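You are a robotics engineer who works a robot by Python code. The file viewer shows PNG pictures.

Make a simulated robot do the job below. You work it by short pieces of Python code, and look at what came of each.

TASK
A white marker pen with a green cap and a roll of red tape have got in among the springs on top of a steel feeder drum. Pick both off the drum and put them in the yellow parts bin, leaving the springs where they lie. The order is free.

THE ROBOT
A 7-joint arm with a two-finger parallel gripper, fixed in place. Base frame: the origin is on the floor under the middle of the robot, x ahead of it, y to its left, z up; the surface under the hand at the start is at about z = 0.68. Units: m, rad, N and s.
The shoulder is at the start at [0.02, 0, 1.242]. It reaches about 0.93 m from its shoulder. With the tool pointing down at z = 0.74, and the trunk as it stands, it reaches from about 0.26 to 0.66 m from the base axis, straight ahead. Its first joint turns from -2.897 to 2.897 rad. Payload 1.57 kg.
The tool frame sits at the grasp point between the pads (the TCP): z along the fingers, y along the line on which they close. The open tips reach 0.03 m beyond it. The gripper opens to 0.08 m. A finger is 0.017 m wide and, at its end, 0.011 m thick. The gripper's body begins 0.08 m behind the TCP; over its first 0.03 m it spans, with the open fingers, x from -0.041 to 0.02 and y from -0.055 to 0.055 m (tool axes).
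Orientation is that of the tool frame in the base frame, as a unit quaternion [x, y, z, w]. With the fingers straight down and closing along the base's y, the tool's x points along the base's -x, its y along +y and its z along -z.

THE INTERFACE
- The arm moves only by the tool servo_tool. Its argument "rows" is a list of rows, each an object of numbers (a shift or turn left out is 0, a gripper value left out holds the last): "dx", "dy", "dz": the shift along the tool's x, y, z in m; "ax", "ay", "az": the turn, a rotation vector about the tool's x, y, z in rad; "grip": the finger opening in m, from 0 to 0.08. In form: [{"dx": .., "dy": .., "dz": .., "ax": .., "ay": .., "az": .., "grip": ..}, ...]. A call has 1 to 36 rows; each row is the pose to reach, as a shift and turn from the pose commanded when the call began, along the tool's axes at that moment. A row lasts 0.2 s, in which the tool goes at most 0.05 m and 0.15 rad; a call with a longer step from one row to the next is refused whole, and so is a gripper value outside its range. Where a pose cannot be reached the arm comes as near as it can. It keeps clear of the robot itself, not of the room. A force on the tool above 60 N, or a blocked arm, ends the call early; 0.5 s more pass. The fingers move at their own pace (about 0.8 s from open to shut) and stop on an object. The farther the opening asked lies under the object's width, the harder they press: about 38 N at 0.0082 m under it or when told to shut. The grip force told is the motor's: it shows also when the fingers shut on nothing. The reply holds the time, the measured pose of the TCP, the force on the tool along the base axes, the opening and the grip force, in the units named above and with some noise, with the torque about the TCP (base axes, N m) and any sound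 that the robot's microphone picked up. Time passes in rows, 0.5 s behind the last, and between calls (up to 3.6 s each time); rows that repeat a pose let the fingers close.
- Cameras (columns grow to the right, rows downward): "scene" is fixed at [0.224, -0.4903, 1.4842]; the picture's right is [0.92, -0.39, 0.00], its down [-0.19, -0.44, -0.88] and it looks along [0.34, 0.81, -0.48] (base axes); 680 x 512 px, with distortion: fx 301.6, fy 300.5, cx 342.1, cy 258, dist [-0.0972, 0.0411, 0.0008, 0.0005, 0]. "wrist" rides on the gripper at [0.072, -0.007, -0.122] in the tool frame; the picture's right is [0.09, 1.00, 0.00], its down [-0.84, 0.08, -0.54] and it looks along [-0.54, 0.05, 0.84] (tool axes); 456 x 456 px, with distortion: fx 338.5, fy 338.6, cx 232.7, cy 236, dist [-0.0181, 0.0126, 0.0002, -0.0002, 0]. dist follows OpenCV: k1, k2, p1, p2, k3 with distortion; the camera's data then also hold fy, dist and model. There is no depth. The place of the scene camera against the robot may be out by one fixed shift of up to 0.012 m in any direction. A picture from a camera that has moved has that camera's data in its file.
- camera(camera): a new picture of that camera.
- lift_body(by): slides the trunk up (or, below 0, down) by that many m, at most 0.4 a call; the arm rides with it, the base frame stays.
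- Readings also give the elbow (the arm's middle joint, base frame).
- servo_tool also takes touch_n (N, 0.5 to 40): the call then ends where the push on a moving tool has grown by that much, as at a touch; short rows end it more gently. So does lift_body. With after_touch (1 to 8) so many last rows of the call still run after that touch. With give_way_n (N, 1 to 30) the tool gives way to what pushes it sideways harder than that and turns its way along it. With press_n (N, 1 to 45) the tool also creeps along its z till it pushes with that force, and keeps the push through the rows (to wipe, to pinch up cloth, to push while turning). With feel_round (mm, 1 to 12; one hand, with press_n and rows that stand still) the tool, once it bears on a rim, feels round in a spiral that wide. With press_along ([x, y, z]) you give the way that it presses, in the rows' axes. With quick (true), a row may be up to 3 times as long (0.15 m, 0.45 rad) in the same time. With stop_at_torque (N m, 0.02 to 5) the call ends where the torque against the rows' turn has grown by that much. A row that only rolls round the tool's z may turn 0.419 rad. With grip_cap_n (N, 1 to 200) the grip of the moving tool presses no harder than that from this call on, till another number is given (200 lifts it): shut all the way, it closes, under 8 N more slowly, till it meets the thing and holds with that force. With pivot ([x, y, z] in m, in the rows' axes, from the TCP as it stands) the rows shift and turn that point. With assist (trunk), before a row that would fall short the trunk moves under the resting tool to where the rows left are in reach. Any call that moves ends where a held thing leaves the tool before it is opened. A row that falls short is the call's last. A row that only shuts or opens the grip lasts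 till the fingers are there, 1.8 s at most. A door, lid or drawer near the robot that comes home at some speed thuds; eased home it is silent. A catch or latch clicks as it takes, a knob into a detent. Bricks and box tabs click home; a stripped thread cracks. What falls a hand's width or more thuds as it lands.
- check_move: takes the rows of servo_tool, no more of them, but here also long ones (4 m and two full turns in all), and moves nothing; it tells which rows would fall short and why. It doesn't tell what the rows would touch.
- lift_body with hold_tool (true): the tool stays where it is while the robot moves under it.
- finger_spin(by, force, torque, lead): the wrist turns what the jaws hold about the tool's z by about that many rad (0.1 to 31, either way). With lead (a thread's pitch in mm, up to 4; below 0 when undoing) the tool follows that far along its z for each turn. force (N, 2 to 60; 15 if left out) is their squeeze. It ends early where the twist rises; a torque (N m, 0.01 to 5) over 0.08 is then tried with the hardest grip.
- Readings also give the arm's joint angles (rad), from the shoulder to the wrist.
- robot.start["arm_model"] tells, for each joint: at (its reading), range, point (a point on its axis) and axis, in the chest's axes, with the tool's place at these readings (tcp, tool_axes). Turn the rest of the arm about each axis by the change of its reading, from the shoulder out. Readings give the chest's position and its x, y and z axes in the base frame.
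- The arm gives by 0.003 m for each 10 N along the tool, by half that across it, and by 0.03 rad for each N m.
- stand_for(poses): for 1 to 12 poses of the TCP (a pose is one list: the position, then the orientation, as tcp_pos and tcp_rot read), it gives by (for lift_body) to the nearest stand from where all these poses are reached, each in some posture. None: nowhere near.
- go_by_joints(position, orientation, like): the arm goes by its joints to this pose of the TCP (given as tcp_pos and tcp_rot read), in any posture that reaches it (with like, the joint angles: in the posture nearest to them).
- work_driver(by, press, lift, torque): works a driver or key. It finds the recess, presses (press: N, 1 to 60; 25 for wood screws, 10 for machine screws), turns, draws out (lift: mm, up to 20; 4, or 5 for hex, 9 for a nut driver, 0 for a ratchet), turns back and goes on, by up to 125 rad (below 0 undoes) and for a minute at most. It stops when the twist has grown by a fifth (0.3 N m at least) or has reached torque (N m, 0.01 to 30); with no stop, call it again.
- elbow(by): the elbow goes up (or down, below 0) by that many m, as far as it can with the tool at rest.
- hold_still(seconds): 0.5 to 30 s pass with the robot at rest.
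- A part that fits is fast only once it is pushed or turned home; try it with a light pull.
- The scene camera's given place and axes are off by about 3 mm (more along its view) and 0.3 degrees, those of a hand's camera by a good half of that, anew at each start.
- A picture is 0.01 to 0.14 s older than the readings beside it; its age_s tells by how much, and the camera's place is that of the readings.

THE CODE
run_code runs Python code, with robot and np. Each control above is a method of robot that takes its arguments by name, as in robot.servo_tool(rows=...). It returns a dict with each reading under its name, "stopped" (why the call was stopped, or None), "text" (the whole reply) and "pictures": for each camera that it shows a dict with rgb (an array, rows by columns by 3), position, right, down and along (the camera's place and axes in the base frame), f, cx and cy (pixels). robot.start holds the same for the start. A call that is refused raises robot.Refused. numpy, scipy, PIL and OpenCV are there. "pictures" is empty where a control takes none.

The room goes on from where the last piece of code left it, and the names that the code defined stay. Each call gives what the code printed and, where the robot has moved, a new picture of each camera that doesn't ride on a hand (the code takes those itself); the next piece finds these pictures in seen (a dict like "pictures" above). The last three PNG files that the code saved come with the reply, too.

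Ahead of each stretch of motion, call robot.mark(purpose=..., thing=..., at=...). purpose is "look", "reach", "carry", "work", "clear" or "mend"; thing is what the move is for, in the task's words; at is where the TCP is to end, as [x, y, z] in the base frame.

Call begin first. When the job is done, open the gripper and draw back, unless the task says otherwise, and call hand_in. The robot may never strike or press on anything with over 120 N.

Request:
begin()

```text
The code runs in /workdir/runs/start0.
clock: 0.0
tcp_pos: [0.2636, 0.3684, 1.1994]
tcp_rot: [0.0, 1.0, 0.0, 0.0]
force: [0.1, -0.4, -0.5]
torque: [0.01, -0.05, 0.01]
finger_gap: 0.0802
finger_force: 0.1
joint angles: [-0.908, 0.293, 0.094, 1.845, -0.031, 1.005, 1.014]
elbow: [0.1027, 0.1108, 1.5773]
trunk travel left (down, up): [-0.422, 0.058]
chest position: [-0.0003, -0.001, 1.243]
chest axes: [[1.0, 0.0, 0.0], [0.0, 1.0, 0.0], [0.0, 0.0, 1.0]]
at 0 s; pictures: scene
```

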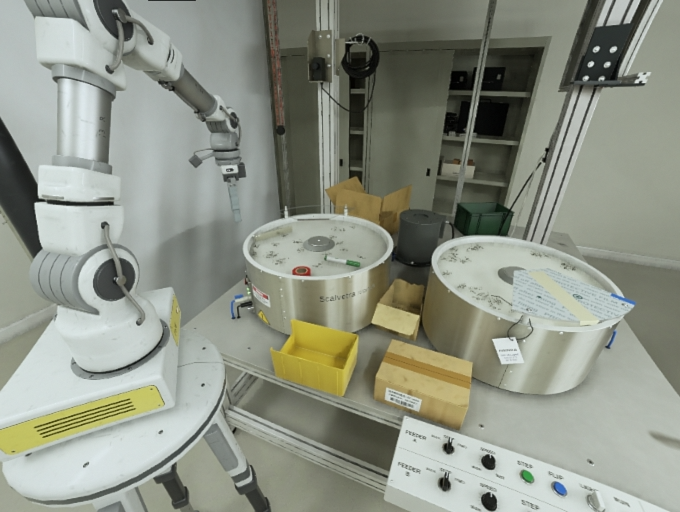

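```python
from PIL import Image
import cv2
print({k:v for k,v in robot.start.items() if k not in('pictures','text')})
s=robot.camera(camera='scene'); w=robot.camera(camera='wrist')
S=s['pictures']['scene']; W=w['pictures']['wrist']
for P in (S,W): print({k:v for k,v in P.items() if k!='rgb'})
Image.fromarray(S['rgb']).crop((220,170,440,410)).resize((1100,1200),Image.LANCZOS).save('s.png')
Image.fromarray(W['rgb']).resize((912,912),Image.LANCZOS).save('w.png')
```

```text
{'stopped': None, 'clock': 0.0, 'tcp_pos': [0.2636, 0.3684, 1.1994], 'tcp_rot': [0.0, 1.0, 0.0, 0.0], 'force': [0.1, -0.4, -0.5], 'torque': [0.01, -0.05, 0.01], 'finger_gap': 0.0802, 'finger_force': 0.1, 'joint angles': [-0.908, 0.293, 0.094, 1.845, -0.031, 1.005, 1.014], 'elbow': [0.1027, 0.1108, 1.5773], 'trunk travel left (down, up)': [-0.422, 0.058], 'chest position': [-0.0003, -0.001, 1.243], 'chest axes': [[1.0, 0.0, 0.0], [0.0, 1.0, 0.0], [0.0, 0.0, 1.0]], 'arm_model': {'at': [-0.90775, 0.29356, 0.0939, 1.84481, -0.03211, 1.00479, 1.01491], 'range': [[-2.86234, 2.86234], [-1.46608, 2.05949], [-2.56563, 2.56563], [0.03491, 2.56563], [-2.86234, 2.86234], [-2.00713, 2.00713], [-3.00197, 3.00197]], 'point': [[0.02, 0.0, -0.14], [0.02, 0.0, 0.0], [0.0392, 0.0246, 0.1034], [0.1016, 0.1097, 0.3348], [0.1607, 0.2027, 0.3053], [0.2637, 0.3685, 0.1813], [0.2637, 0.3685, 0.1113]], 'axis': [[0.0, 0.0, -1.0], [-0.7881, 0.6155, 0.0], [0.1781, 0.228, 0.9572], [-0.8399, 0.5421, 0.0271], [0.4454, 0.7169, -0.5363], [-0.8494, 0.5277, 0.0], [0.0, 0.0, -1.0]], 'slides': [False, False, False, False, False, False, False], 'tcp': [0.2637, 0.3685, -0.0437], 'tool_axes': [[-1.0, -0.0001, 0.0], [-0.0001, 1.0, 0.0], [0.0, 0.0, -1.0]]}}
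{'position': array([ 0.224 , -0.4903,  1.4842]), 'right': array([ 0.922 , -0.3871,  0.    ]), 'down': array([-0.1861, -0.4433, -0.8768]), 'along': array([ 0.3395,  0.8085, -0.4808]), 'f': 301.6, 'cx': 342.1, 'cy': 258.0, 'fy': 300.5, 'dist': array([-0.0972,  0.0411,  0.0008,  0.0005,  0.    ]), 'model': 'radial', 'age_s': 0.022}
{'position': array([0.1916, 0.3623, 1.3207]), 'right': array([-9.170e-02,  9.957e-01,  6.000e-04]), 'down': array([0.8369, 0.0767, 0.542 ]), 'along': array([ 0.5397,  0.0502, -0.8404]), 'f': 338.5, 'cx': 232.7, 'cy': 236.0, 'fy': 338.6, 'dist': array([-0.0181,  0.0126,  0.0002, -0.0002,  0.    ]), 'model': 'radial', 'age_s': 0.018}
at 0 s; pictures: s.png, w.png
```

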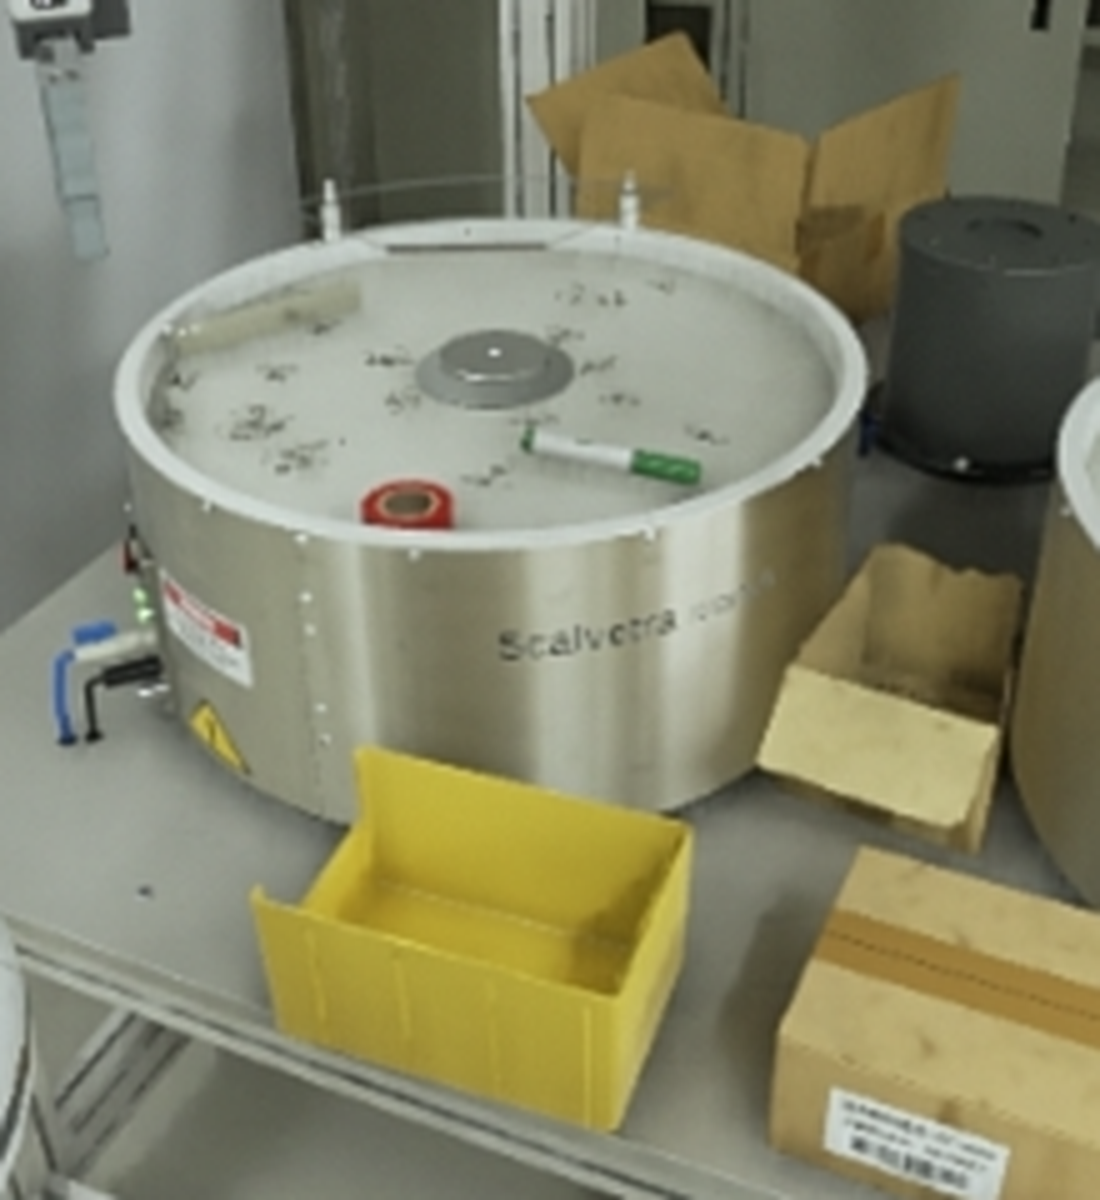

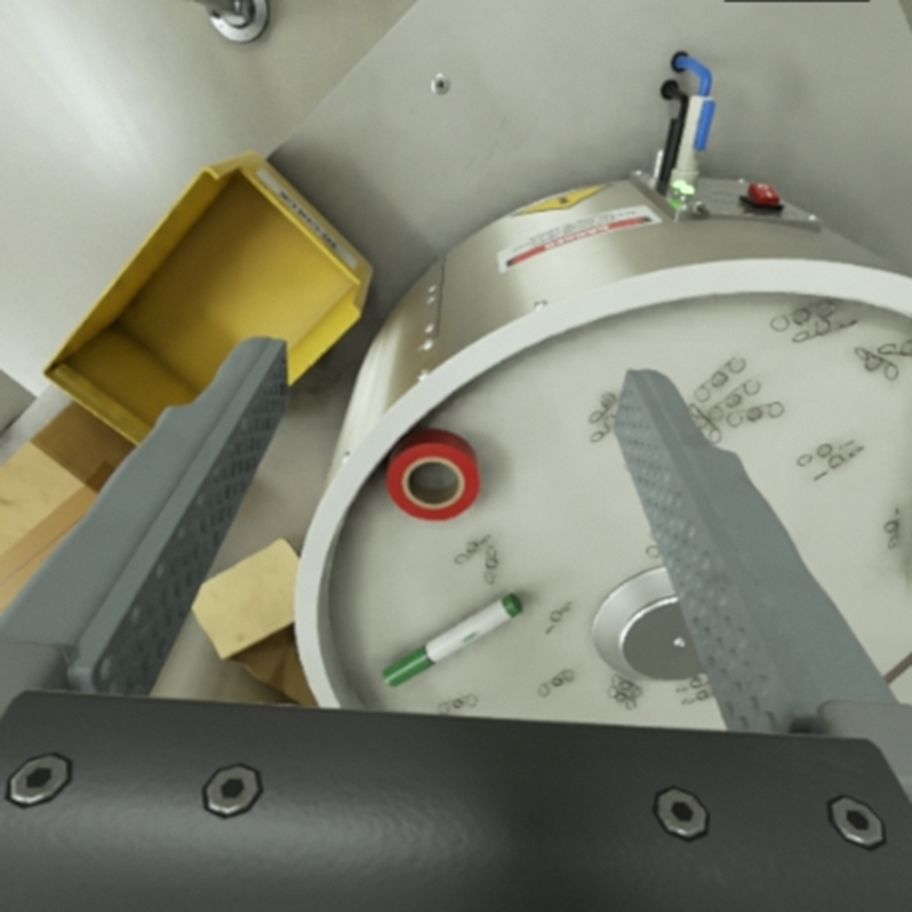

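```python
from PIL import ImageDraw
from scipy.spatial.transform import Rotation as R
def zoom(P,box,k,name,step=10):
    im=Image.fromarray(P['rgb']).crop(box).resize(((box[2]-box[0])*k,(box[3]-box[1])*k),Image.BICUBIC)
    d=ImageDraw.Draw(im)
    for x in range((box[0]//step+1)*step,box[2],step):
        X=(x-box[0]+.5)*k; d.line([(X,0),(X,8)],fill=(0,0,255)); d.text((X-8,9),str(x),fill=(0,0,255))
        for y in range((box[1]//step+1)*step,box[3],step):
            Y=(y-box[1]+.5)*k; d.ellipse([X-1,Y-1,X+1,Y+1],fill=(0,0,255))
    for y in range((box[1]//step+1)*step,box[3],step):
        Y=(y-box[1]+.5)*k; d.line([(0,Y),(8,Y)],fill=(0,0,255)); d.text((10,Y-5),str(y),fill=(0,0,255))
    im.save(name)
def K(P): return np.array([[P['f'],0,P['cx']],[0,P['fy'],P['cy']],[0,0,1]])
def ray(P,u,v):
    x,y=cv2.undistortPoints(np.array([[[u,v]]],float),K(P),np.array(P['dist']))[0,0]
    d=x*P['right']+y*P['down']+P['along']; return np.array(P['position']),d/np.linalg.norm(d)
def atz(P,u,v,z):
    o,d=ray(P,u,v); return o+d*(z-o[2])/d[2]
def proj(P,X):
    X=np.atleast_2d(X)-P['position']; c=np.stack([X@P['right'],X@P['down'],X@P['along']],1)
    return cv2.projectPoints(c,np.zeros(3),np.zeros(3),K(P),np.array(P['dist']))[0][:,0]
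def tri(*obs):
    A=np.zeros((3,3));b=np.zeros(3);rs=[ray(*o) for o in obs]
    for o,d in rs:
        M=np.eye(3)-np.outer(d,d);A+=M;b+=M@o
    X=np.linalg.solve(A,b); return X.round(4),[round(float(np.linalg.norm(np.cross(X-o,d))),4) for o,d in rs]
zoom(S,(280,225,380,290),11,'a.png')
zoom(W,(170,195,360,360),6,'b.png')
zoom(W,(10,60,200,235),6,'c.png')
```

```text
at 0 s; pictures: a.png, b.png, c.png
```

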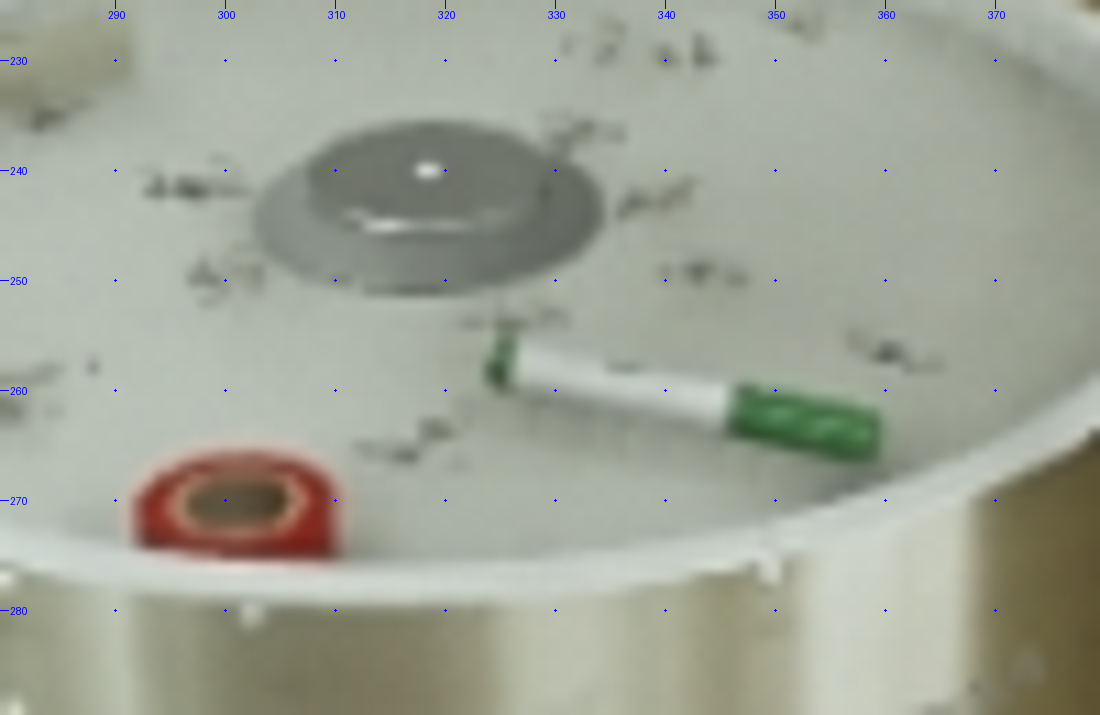

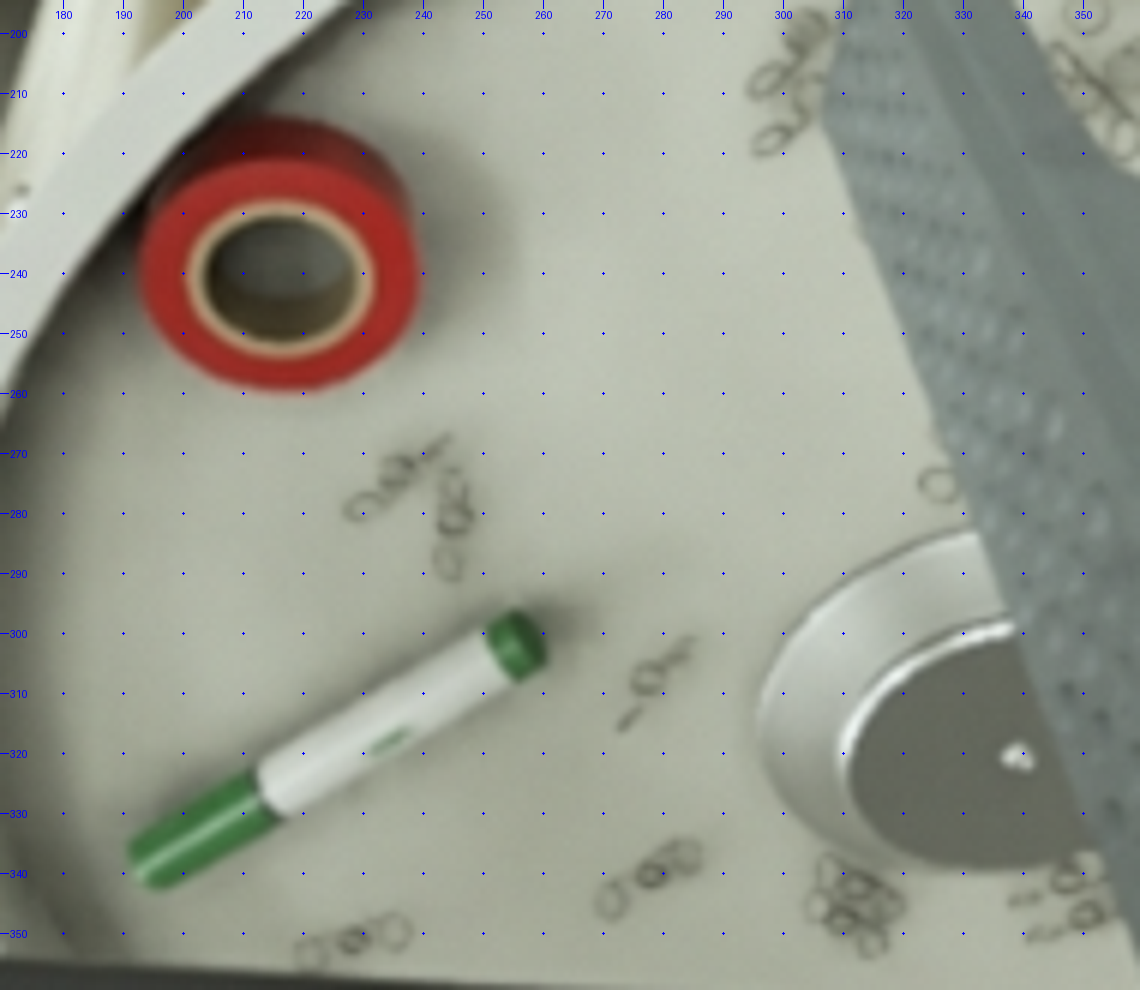

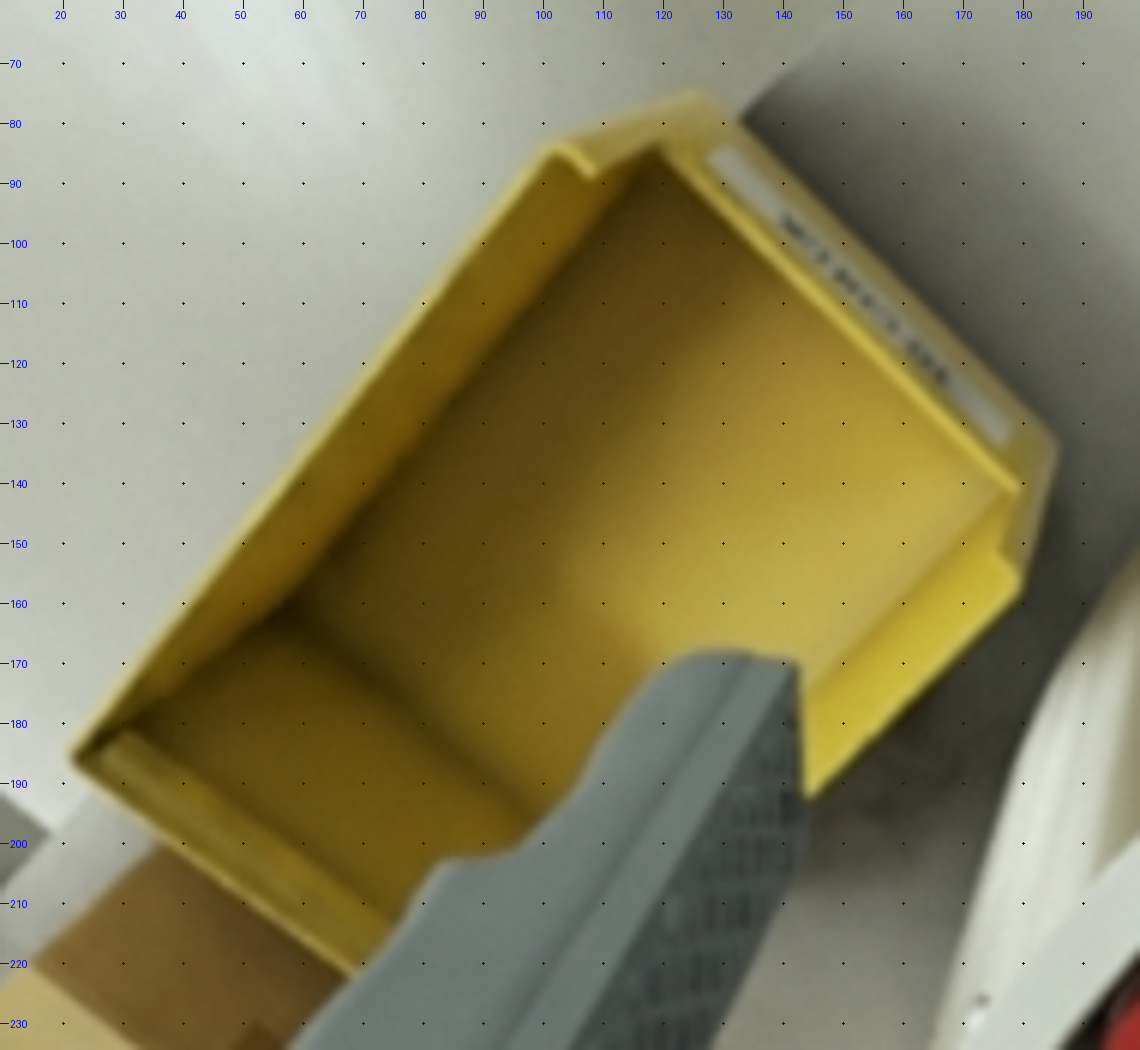

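```python
print('tape top',tri((S,301,270.2),(W,216.2,240.8)))
print('pen tail',tri((S,324.6,257.5),(W,257.5,301)))
print('pen cap joint',tri((S,346,261.8),(W,214.5,326.5)))
print('pen cap end',tri((S,359.3,264.2),(W,192.7,339.5)))
print('hub screw',tri((S,318.4,240),(W,339,320.5)))
zoom(S,(260,310,370,405),10,'a.png')
print('bin front-left top',tri((S,270.7,348.5),(W,101,84)))
print('bin front-right top',tri((S,291.5,319.3),(W,179.5,157)))
print('bin back-left top',tri((S,343,369),(W,21,186)))
print('table screw',tri((S,248.6,347.8),(W,220,41.5)))
zoom(S,(235,200,400,295),7,'b.png')
zoom(W,(140,110,456,365),4,'c.png',20)
```

```text
tape top (array([0.4323, 0.3635, 0.961 ]), [0.0004, 0.0004])
pen tail (array([0.5406, 0.4317, 0.9519]), [0.0011, 0.0011])
pen cap joint (array([0.6005, 0.3716, 0.9521]), [0.001, 0.001])
pen cap end (array([0.6369, 0.3383, 0.9508]), [0.0018, 0.0018])
hub screw (array([0.5593, 0.5574, 0.964 ]), [0.0022, 0.0022])
bin front-left top (array([0.2807, 0.1899, 0.8202]), [0.0022, 0.0022])
bin front-right top (array([0.3736, 0.2977, 0.8205]), [0.0033, 0.0033])
bin back-left top (array([0.4502, 0.0405, 0.8156]), [0.0007, 0.0007])
table screw (array([0.2198, 0.3451, 0.7004]), [0.0041, 0.0041])
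at 0 s; pictures: a.png, b.png, c.png
```

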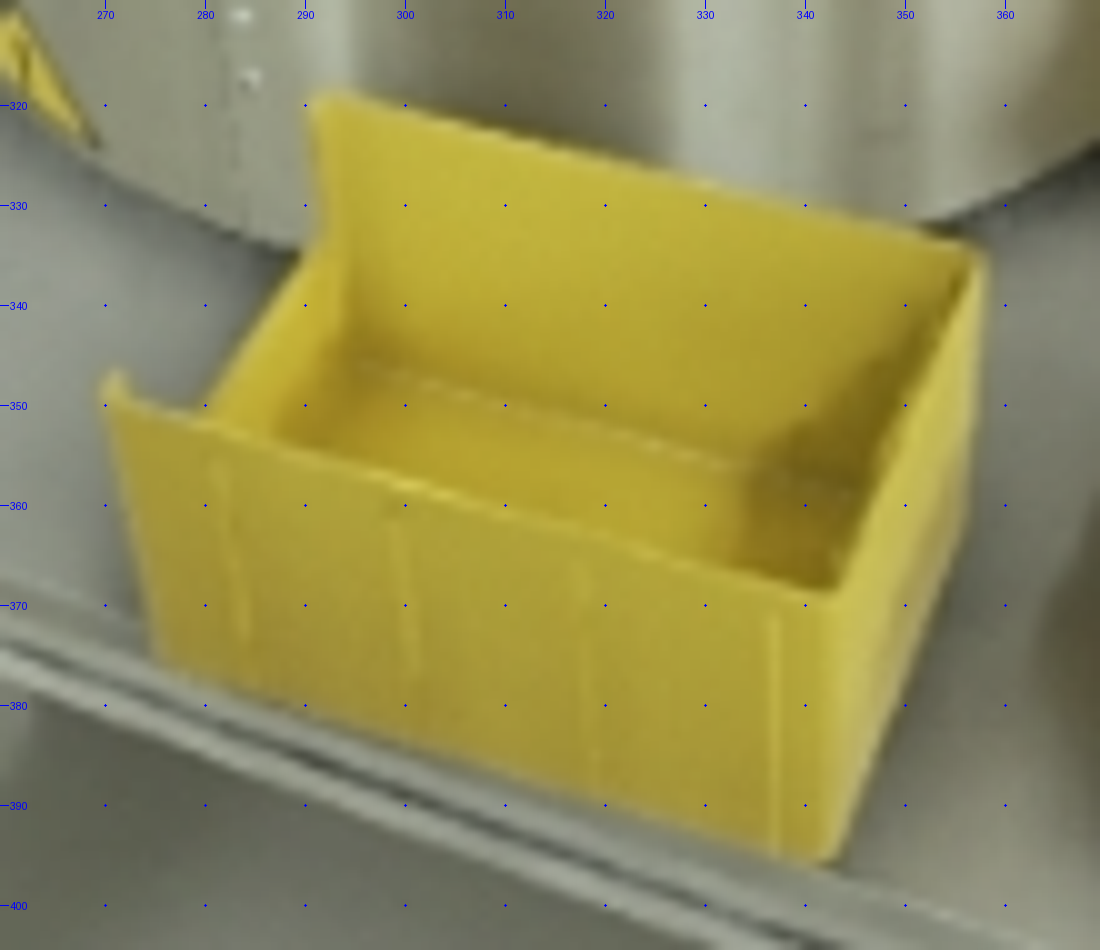

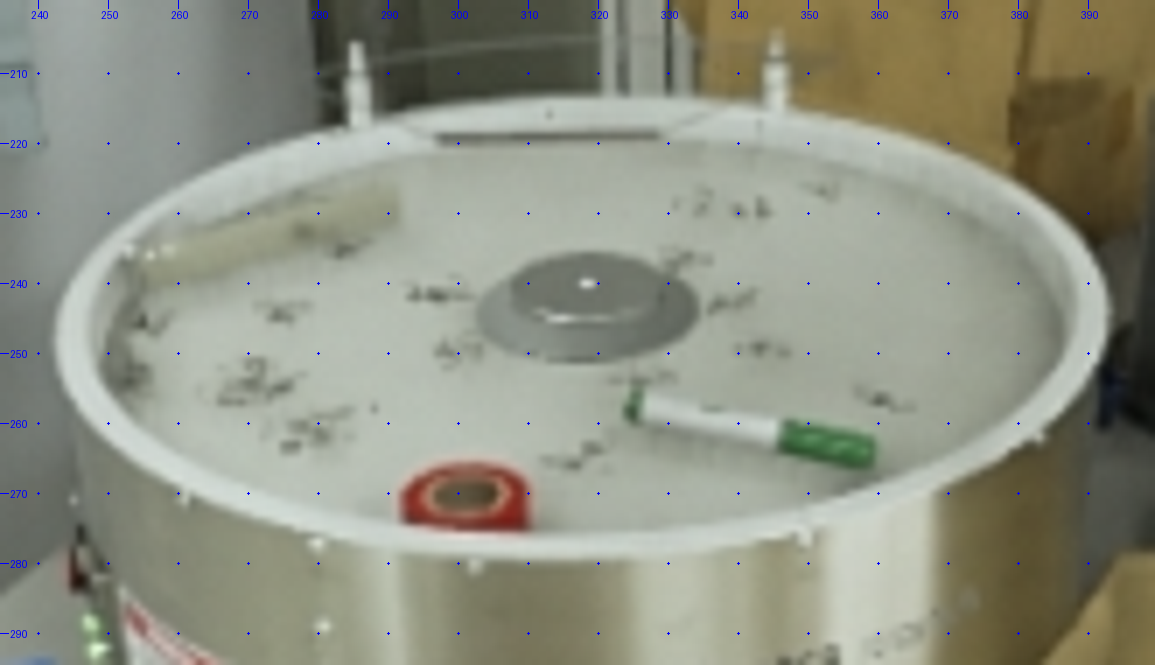

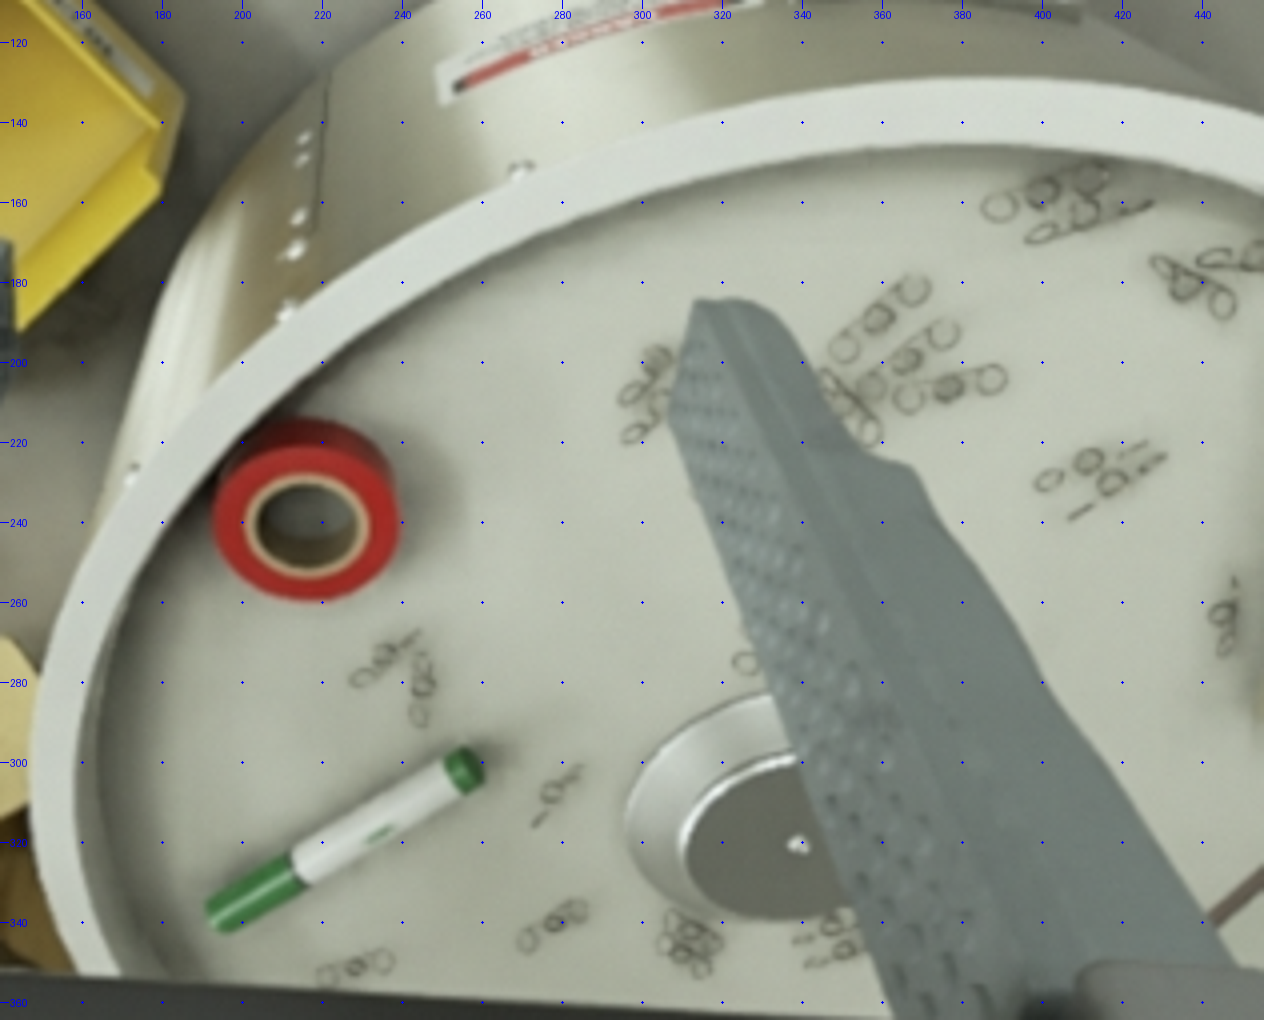

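```python
from scipy.optimize import least_squares
Wo=[(147,305),(152,265),(180,222),(220,184),(260,158),(320,135.5),(380,128.5),(440,135),(159,352)]
Wi=[(158,305),(170,257),(200,217),(240,187),(300,157),(380,145),(440,152),(169,352)]
So=[(242.3,248),(393,245),(310,279.5),(316,213),(280,276),(350,275),(260,268),(380,262)]
def res(p):
    r=[]
    for P,pts,rad in((W,Wo,p[3]),(W,Wi,p[4]),(S,So,p[3])):
        for u,v in pts:
            X=atz(P,u,v,p[2]); r.append(np.hypot(X[0]-p[0],X[1]-p[1])-rad)
    return r
f=least_squares(res,[.56,.56,.96,.29,.27]);print(f.x,np.round(f.fun,4))
def ortho(P,z,x0,x1,y0,y1,name,k=2500):
    xs=np.arange(x1,x0,-1/k);ys=np.arange(y1,y0,-1/k)
    X,Y=np.meshgrid(xs,ys,indexing='ij')
    uv=proj(P,np.stack([X.ravel(),Y.ravel(),np.full(X.size,z)],1)).reshape(*X.shape,2).astype(np.float32)
    im=Image.fromarray(cv2.remap(P['rgb'],uv[...,0],uv[...,1],cv2.INTER_CUBIC));d=ImageDraw.Draw(im)
    for x in np.arange(np.ceil(x0*50)/50,x1,.02):
        d.text((0,(x1-x)*k-5),'%.2f'%x,fill=(0,0,255))
        for y in np.arange(np.ceil(y0*50)/50,y1,.02):
            a,b=(y1-y)*k,(x1-x)*k; d.ellipse([a-1,b-1,a+1,b+1],fill=(0,0,255))
    for y in np.arange(np.ceil(y0*50)/50,y1,.02): d.text(((y1-y)*k-10,0),'%.2f'%y,fill=(0,0,255))
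    im.save(name)
ortho(W,.961,.33,.70,.25,.6,'a.png')
print([atz(W,u,v,.961).round(4) for u,v in[(192.5,240),(239.5,241),(216,221),(217,260)]])
print('bin back right',atz(S,358,334.5,.818))
print('bin bottom',tri((S,275,376),(W,126,74.5)),atz(S,342,396,.70),atz(W,186,133,.70))
```

```text
[0.56714619 0.56868392 0.9649662  0.29953957 0.28144888] [-0.0017  0.0022 -0.0012 -0.0011  0.0003  0.0003 -0.0023 -0.0055 -0.0042
  0.0007  0.003   0.0025  0.0003  0.0017 -0.0019 -0.0045 -0.0019  0.0031
 -0.0021  0.0052  0.0052  0.0042  0.0025 -0.0016 -0.0031]
[array([0.4333, 0.3333, 0.961 ]), array([0.4294, 0.3931, 0.961 ]), array([0.4026, 0.3613, 0.961 ]), array([0.4622, 0.3665, 0.961 ])]
bin back right [0.54582361 0.14677439 0.818     ]
bin bottom (array([0.2818, 0.1911, 0.6973]), [0.0047, 0.0047]) [0.44585136 0.03900117 0.7       ] [0.37507885 0.2939209  0.7       ]
at 0 s; pictures: a.png
```

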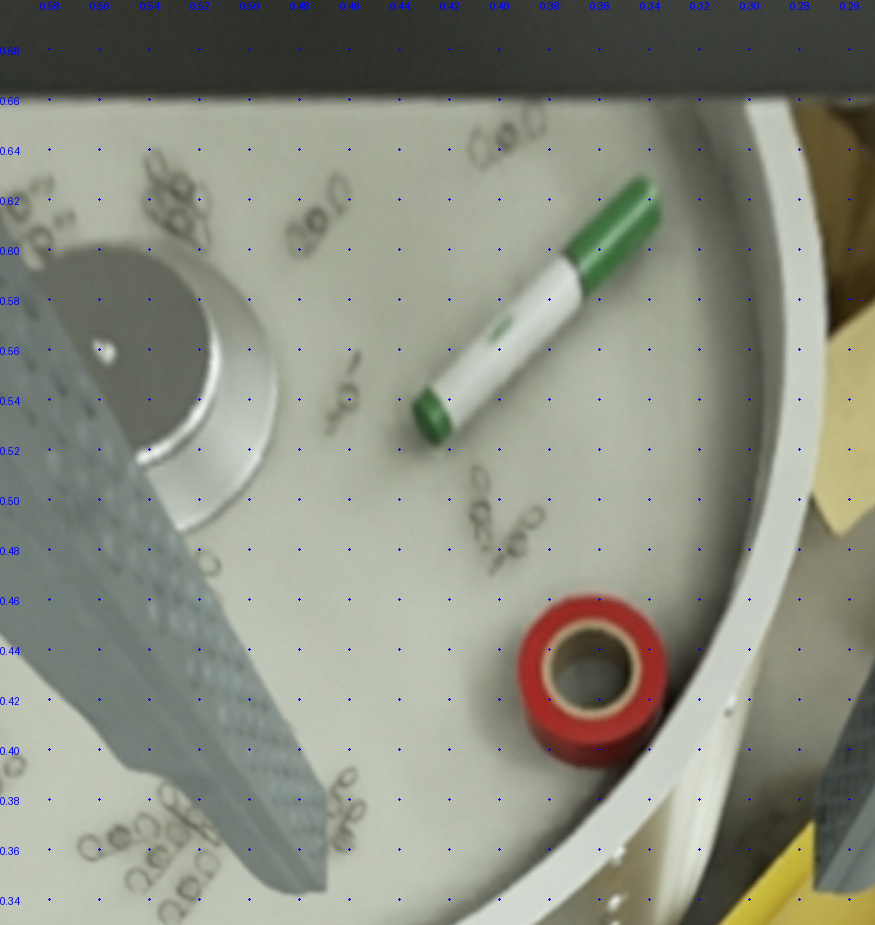

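```python
R0=R.from_quat([0,1,0,0])
def ori(yaw): return R.from_euler('z',yaw,degrees=True)*R0
def pose(p,yaw): return [float(x) for x in list(p)+list(ori(yaw).as_quat())]
cmd={'p':np.array(robot.start['tcp_pos']),'yaw':0.0}
def mkrows(ps,yaws,grips=None):
    Rc=ori(cmd['yaw']);rows=[]
    for i,(p,y) in enumerate(zip(ps,yaws)):
        d=Rc.inv().apply(np.array(p)-cmd['p']);a=(Rc.inv()*ori(y)).as_rotvec()
        r=dict(zip(('dx','dy','dz','ax','ay','az'),map(float,np.r_[d,a])))
        if grips is not None and grips[i] is not None: r['grip']=float(grips[i])
        rows.append(r)
    return rows
from scipy.interpolate import BSpline
def plan(ctrl,yaw,v=0.04,n=None,yr=(0,1)):
    C=np.array([cmd['p']]+[np.array(c,float) for c in ctrl]);k=min(2,len(C)-1)
    t=np.r_[[0]*k,np.linspace(0,1,len(C)-k+1),[1]*k]
    Q=BSpline(t,C,k)(np.linspace(0,1,600));L=np.r_[0,np.cumsum(np.linalg.norm(np.diff(Q,axis=0),axis=1))]
    m=n or 3
    while True:
        s=(1-np.cos(np.pi*np.arange(0,m+1)/m))/2
        ps=np.stack([np.interp(s*L[-1],L,Q[:,j]) for j in range(3)],1)
        ys=cmd['yaw']+(yaw-cmd['yaw'])*np.clip((s-yr[0])/(yr[1]-yr[0]),0,1)
        if n or (np.linalg.norm(np.diff(ps,axis=0),axis=1).max()<=v and np.abs(np.radians(np.diff(ys))).max()<=.14): break
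        m+=1
    return ps[1:],ys[1:]
def show(r): print({k:r[k] for k in('stopped','clock','tcp_pos','tcp_rot','force','finger_gap','finger_force','joint angles','elbow') if k in r})
def go(ps,ys,grips=None,**kw):
    r=robot.servo_tool(rows=mkrows(ps,ys,grips),**kw);show(r)
    if r['stopped'] is None: cmd['p']=np.array(ps[-1],float);cmd['yaw']=float(ys[-1])
    else:
        cmd['p']=np.array(r['tcp_pos']);cmd['yaw']=float((R.from_quat(r['tcp_rot'])*R0.inv()).as_euler('zyx',degrees=True)[0])
    return r
print(robot.stand_for(poses=[pose([.432,.3635,1.05],57),pose([.432,.3635,.975],57),pose([.39,.22,.73],49),pose([.589,.385,1.05],-44),pose([.589,.385,.972],-44),pose([.44,.14,.73],-41)])['text'])
ps,ys=plan([[.42,.364,1.15],[.432,.3635,1.045]],57)
print(len(ps),robot.check_move(rows=mkrows(ps,ys))['text'])
print(robot.check_move(rows=mkrows([[.432,.3635,1.045],[.432,.3635,.975],[.432,.3635,1.045],[.39,.2,1.03],[.39,.2,.73],[.39,.2,1.03],[.589,.385,1.05],[.589,.385,.972],[.589,.385,1.05],[.44,.14,1.03],[.44,.14,.73]],[57,57,57,49,49,49,-44,-44,-44,-41,-41]))['text'])
zoom(S,(170,90,270,235),8,'a.png')
```

```text
by: None
12 every row is in reach
every row is in reach
at 0 s; pictures: scene, a.png
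```

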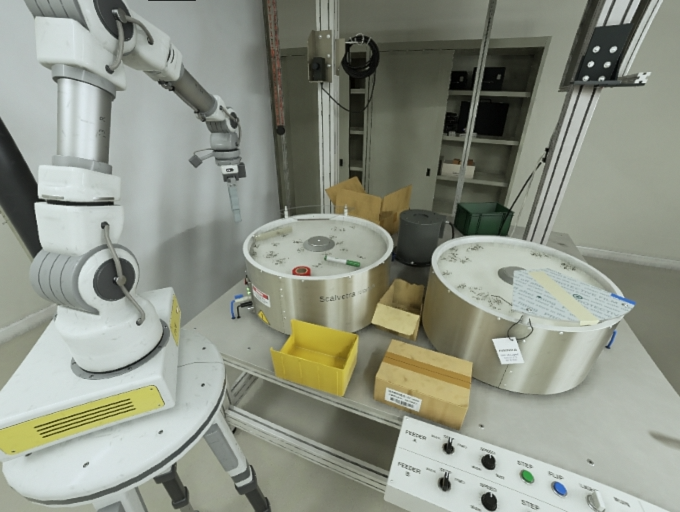

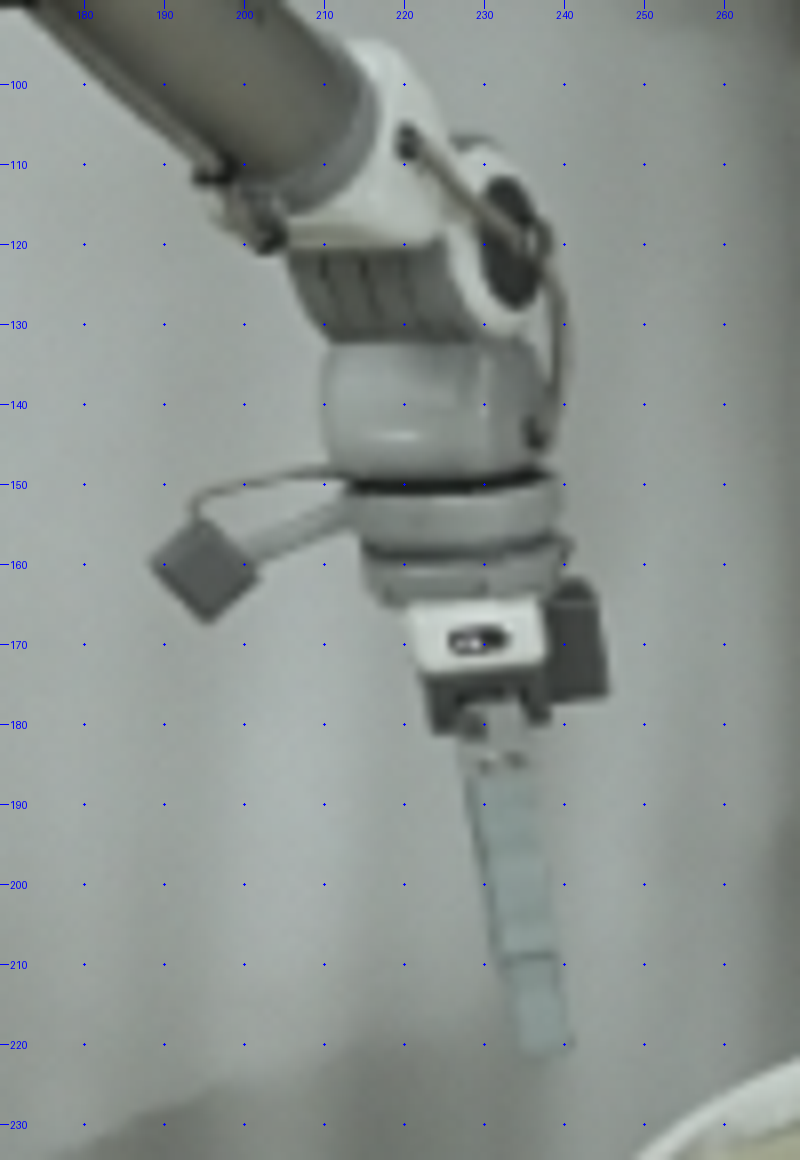

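```python
for p,y in [([.432,.3635,1.05],57),([.432,.3635,.975],57),([.39,.22,.73],49),([.589,.385,1.05],-44),([.589,.385,.972],-44),([.44,.14,.73],-41)]:
    print(p,y,robot.stand_for(poses=[pose(p,y)])['text'], '|', robot.check_move(rows=mkrows([p],[y]))['text'])
print(proj(S,[[.2636,.3684-.045,1.1694],[.2636,.3684+.045,1.1694],list(W['position'])]))
print(proj(W,[[.2636-.0085,.3684-.04,1.1694],[.2636-.0085,.3684+.04,1.1694],[.2636+.0085,.3684-.04,1.1694],[.2636+.0085,.3684+.04,1.1694]]))
```

```text
[0.432, 0.3635, 1.05] 57 by: 0.0 | every row is in reach
[0.432, 0.3635, 0.975] 57 by: 0.0 | every row is in reach
[0.39, 0.22, 0.73] 49 by: 0.0 | every row is in reach
[0.589, 0.385, 1.05] -44 by: None | every row is in reach
[0.589, 0.385, 0.972] -44 by: None | every row is in reach
[0.44, 0.14, 0.73] -41 by: 0.0 | every row is in reach
[[241.27532002 224.81199654]
 [238.04345597 214.35792232]
 [202.70763434 169.84480359]]
[[148.76491127 169.42166754]
 [315.23189942 183.71679922]
 [150.16389398 201.49352838]
 [307.84789314 214.29356316]]
at 0 s; pictures: scene
```

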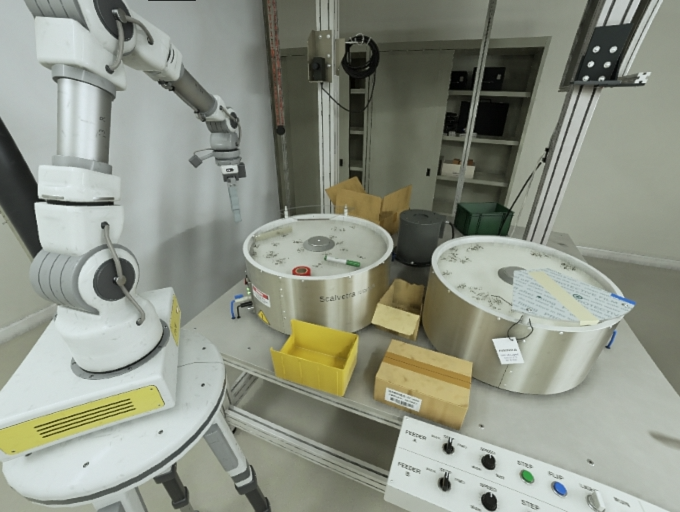

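```python
robot.mark(purpose='reach',thing='roll of red tape',at=[.438,.3635,.966])
ps,ys=plan([[.43,.364,1.15],[.438,.3635,1.045]],56)
r=go(ps,ys)
W2=robot.camera(camera='wrist')['pictures']['wrist']
zoom(W2,(0,0,456,380),3,'a.png',20)
```

```text
{'stopped': None, 'clock': 2.8, 'tcp_pos': [0.4391, 0.363, 1.0448], 'tcp_rot': [-0.469, 0.883, 0.0, -0.002], 'force': [0.6, 0.3, -0.1], 'finger_gap': 0.0802, 'finger_force': 0.1, 'joint angles': [-0.569, 0.801, 0.22, 1.513, -0.206, 0.853, -0.119], 'elbow': [0.2548, 0.1579, 1.4689]}
at 3 s; pictures: scene, a.png
```

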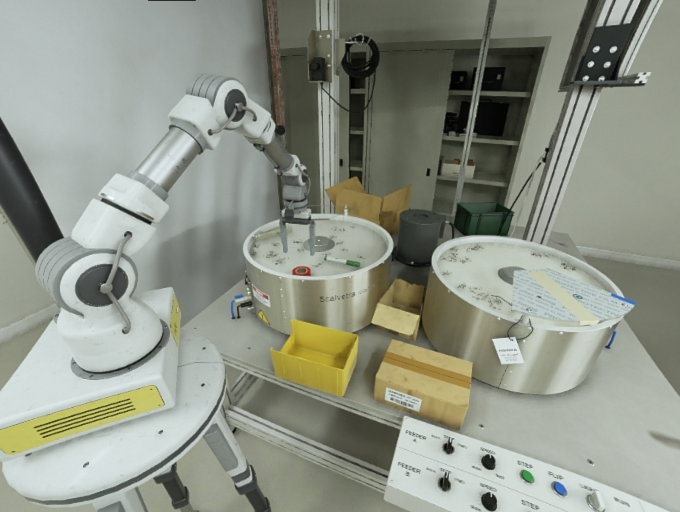

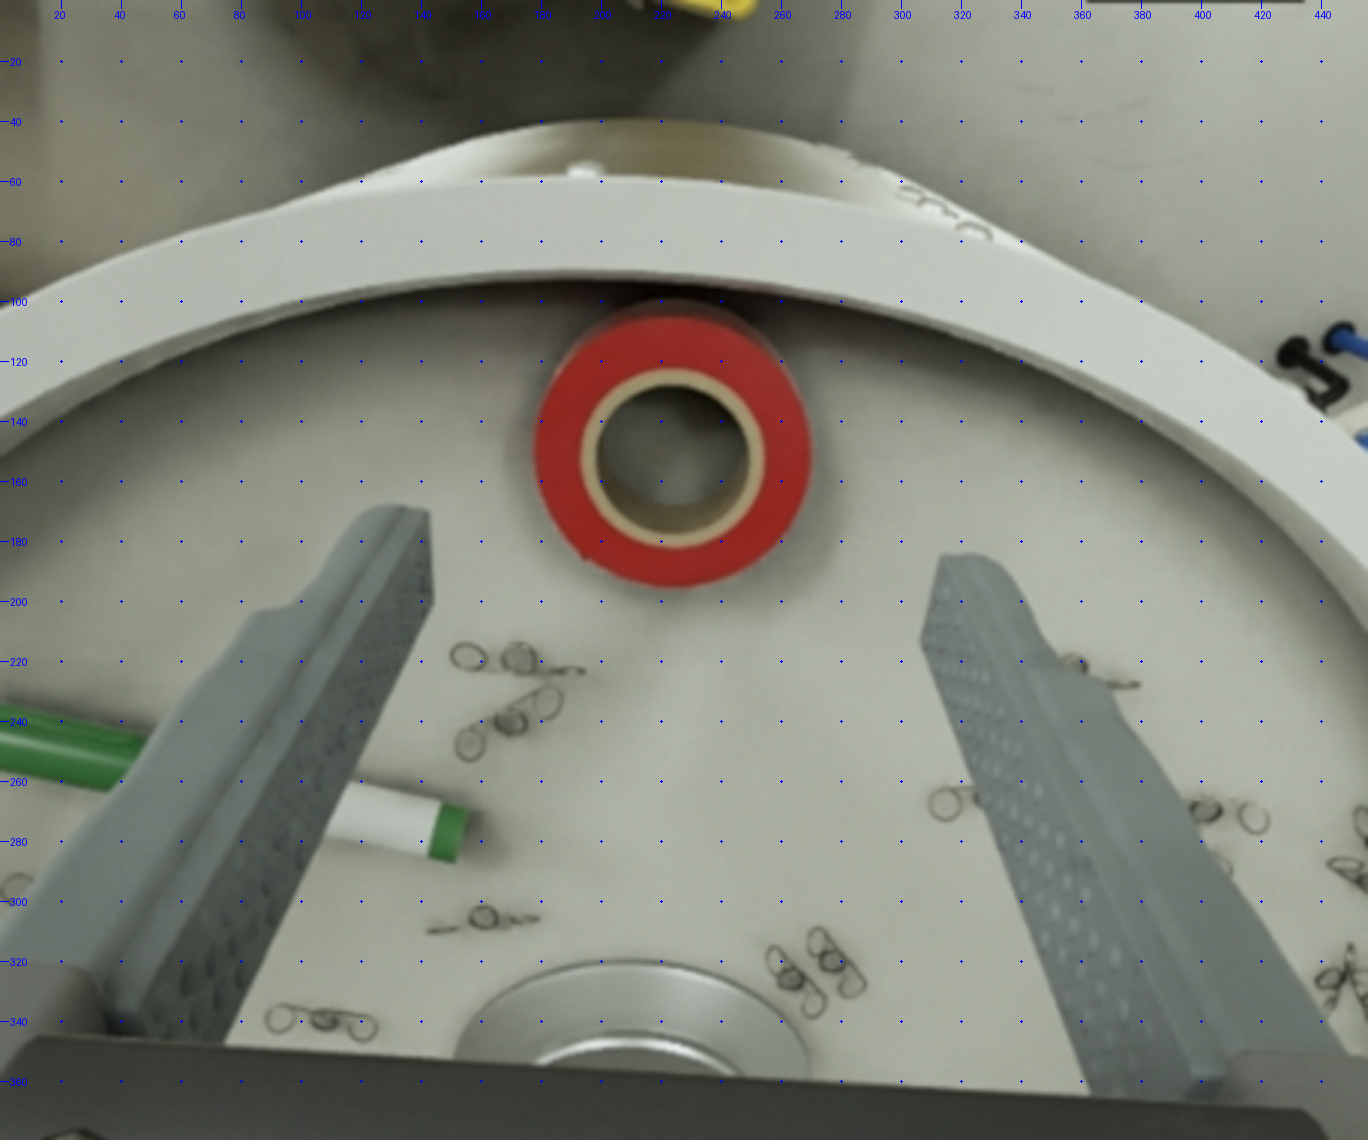

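```python
def core_pts(P,c,rmax):
    g=P['rgb'].astype(np.float32); red=g[...,0]-g[...,1]; G=g[...,1]
    from scipy.ndimage import map_coordinates as mc
    pts=[]
    for a in np.linspace(0,2*np.pi,48,endpoint=False):
        rr=np.arange(rmax*.4,rmax*.85,.1);u=c[0]+rr*np.cos(a);v=c[1]+rr*np.sin(a)
        p=mc(G,[v,u],order=3);i=np.argmin(np.gradient(p));pts.append((u[i],v[i]))
    return pts
c1=core_pts(W,(216.2,240.8),22);c2=core_pts(W2,(224,152.5),46)
def res(p): return [np.linalg.norm(atz(P,u,v,p[2])[:2]-p[:2])-p[3] for P,c in((W,c1),(W2,c2)) for u,v in c]
f=least_squares(res,[.435,.363,.955,.02]);print('tape',f.x.round(4),np.abs(f.fun).max())
zt=f.x[2]
print([atz(W2,u,v,zt).round(4) for u,v in[(177.7,150),(270,151),(224,105),(224,195.5)]])
print('spring',tri((W,277.7,307.8),(W2,160.7,305.3)))
print('spring',tri((W,278,340.3),(W2,107.7,339.5)))
print('spring',tri((W,245.3,280.5),(W2,169.7,240)))
print('spring',tri((W,236,273.7),(W2,172.5,219)))
print('spring loop',tri((W,326,275),(W2,314.5,267.3)))
print('pen tail',tri((W,257.5,301),(W2,153.5,278)))
print('hose',tri((W,340,31),(W2,447,112)),tri((W,335,45),(W2,430.5,117)))
W2o=[(0,101),(60,77),(140,61),(200,58),(260,62.5),(340,82),(400,112)]
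W2i=[(0,138),(60,110),(140,92),(200,89.5),(260,95),(340,117),(420,162)]
def res(p):
    r=[]
    for P,pts,rad in((W,Wo,p[3]),(W2,W2o,p[3]),(W2,W2i,p[4])):
        for u,v in pts:
            X=atz(P,u,v,p[2]); r.append(np.hypot(X[0]-p[0],X[1]-p[1])-rad)
    return r
g=least_squares(res,[.56,.56,.96,.29,.27]);print(g.x,np.round(g.fun,4))
print(W2['position'])
ortho(W2,zt,.36,.68,.26,.56,'a.png')
zoom(seen['scene'],(260,195,340,290),11,'b.png')
```

```text
tape [0.4449 0.3651 0.9437 0.0209] 0.0017960515467181186
[array([0.4716, 0.3493, 0.9437]), array([0.4174, 0.3799, 0.9437]), array([0.4301, 0.3392, 0.9437]), array([0.461 , 0.3938, 0.9437])]
spring (array([0.5734, 0.4703, 0.9296]), [0.0012, 0.0012])
spring (array([0.6483, 0.4829, 0.9308]), [0.001, 0.001])
spring (array([0.5245, 0.4133, 0.9268]), [0.0018, 0.0018])
spring (array([0.5111, 0.3976, 0.9278]), [0.0011, 0.0011])
spring loop (array([0.4348, 0.4839, 0.9834]), [0.0247, 0.0247])
pen tail (array([0.5543, 0.4348, 0.9374]), [0.0013, 0.0013])
hose (array([0.1924, 0.5386, 0.6816]), [0.001, 0.001]) (array([0.2127, 0.5363, 0.6782]), [0.0009, 0.0009])
[0.58494548 0.57497982 0.9421926  0.3087617  0.2901863 ] [ 0.001   0.0038 -0.0005 -0.0006  0.0013  0.002   0.0003 -0.0016  0.0008
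 -0.0014 -0.0016 -0.0016 -0.0012 -0.0005  0.0003 -0.0006 -0.0005 -0.0002
  0.0001  0.      0.0002  0.0002  0.0002]
[0.4045 0.3017 1.1667]
at 3 s; pictures: a.png, b.png
```

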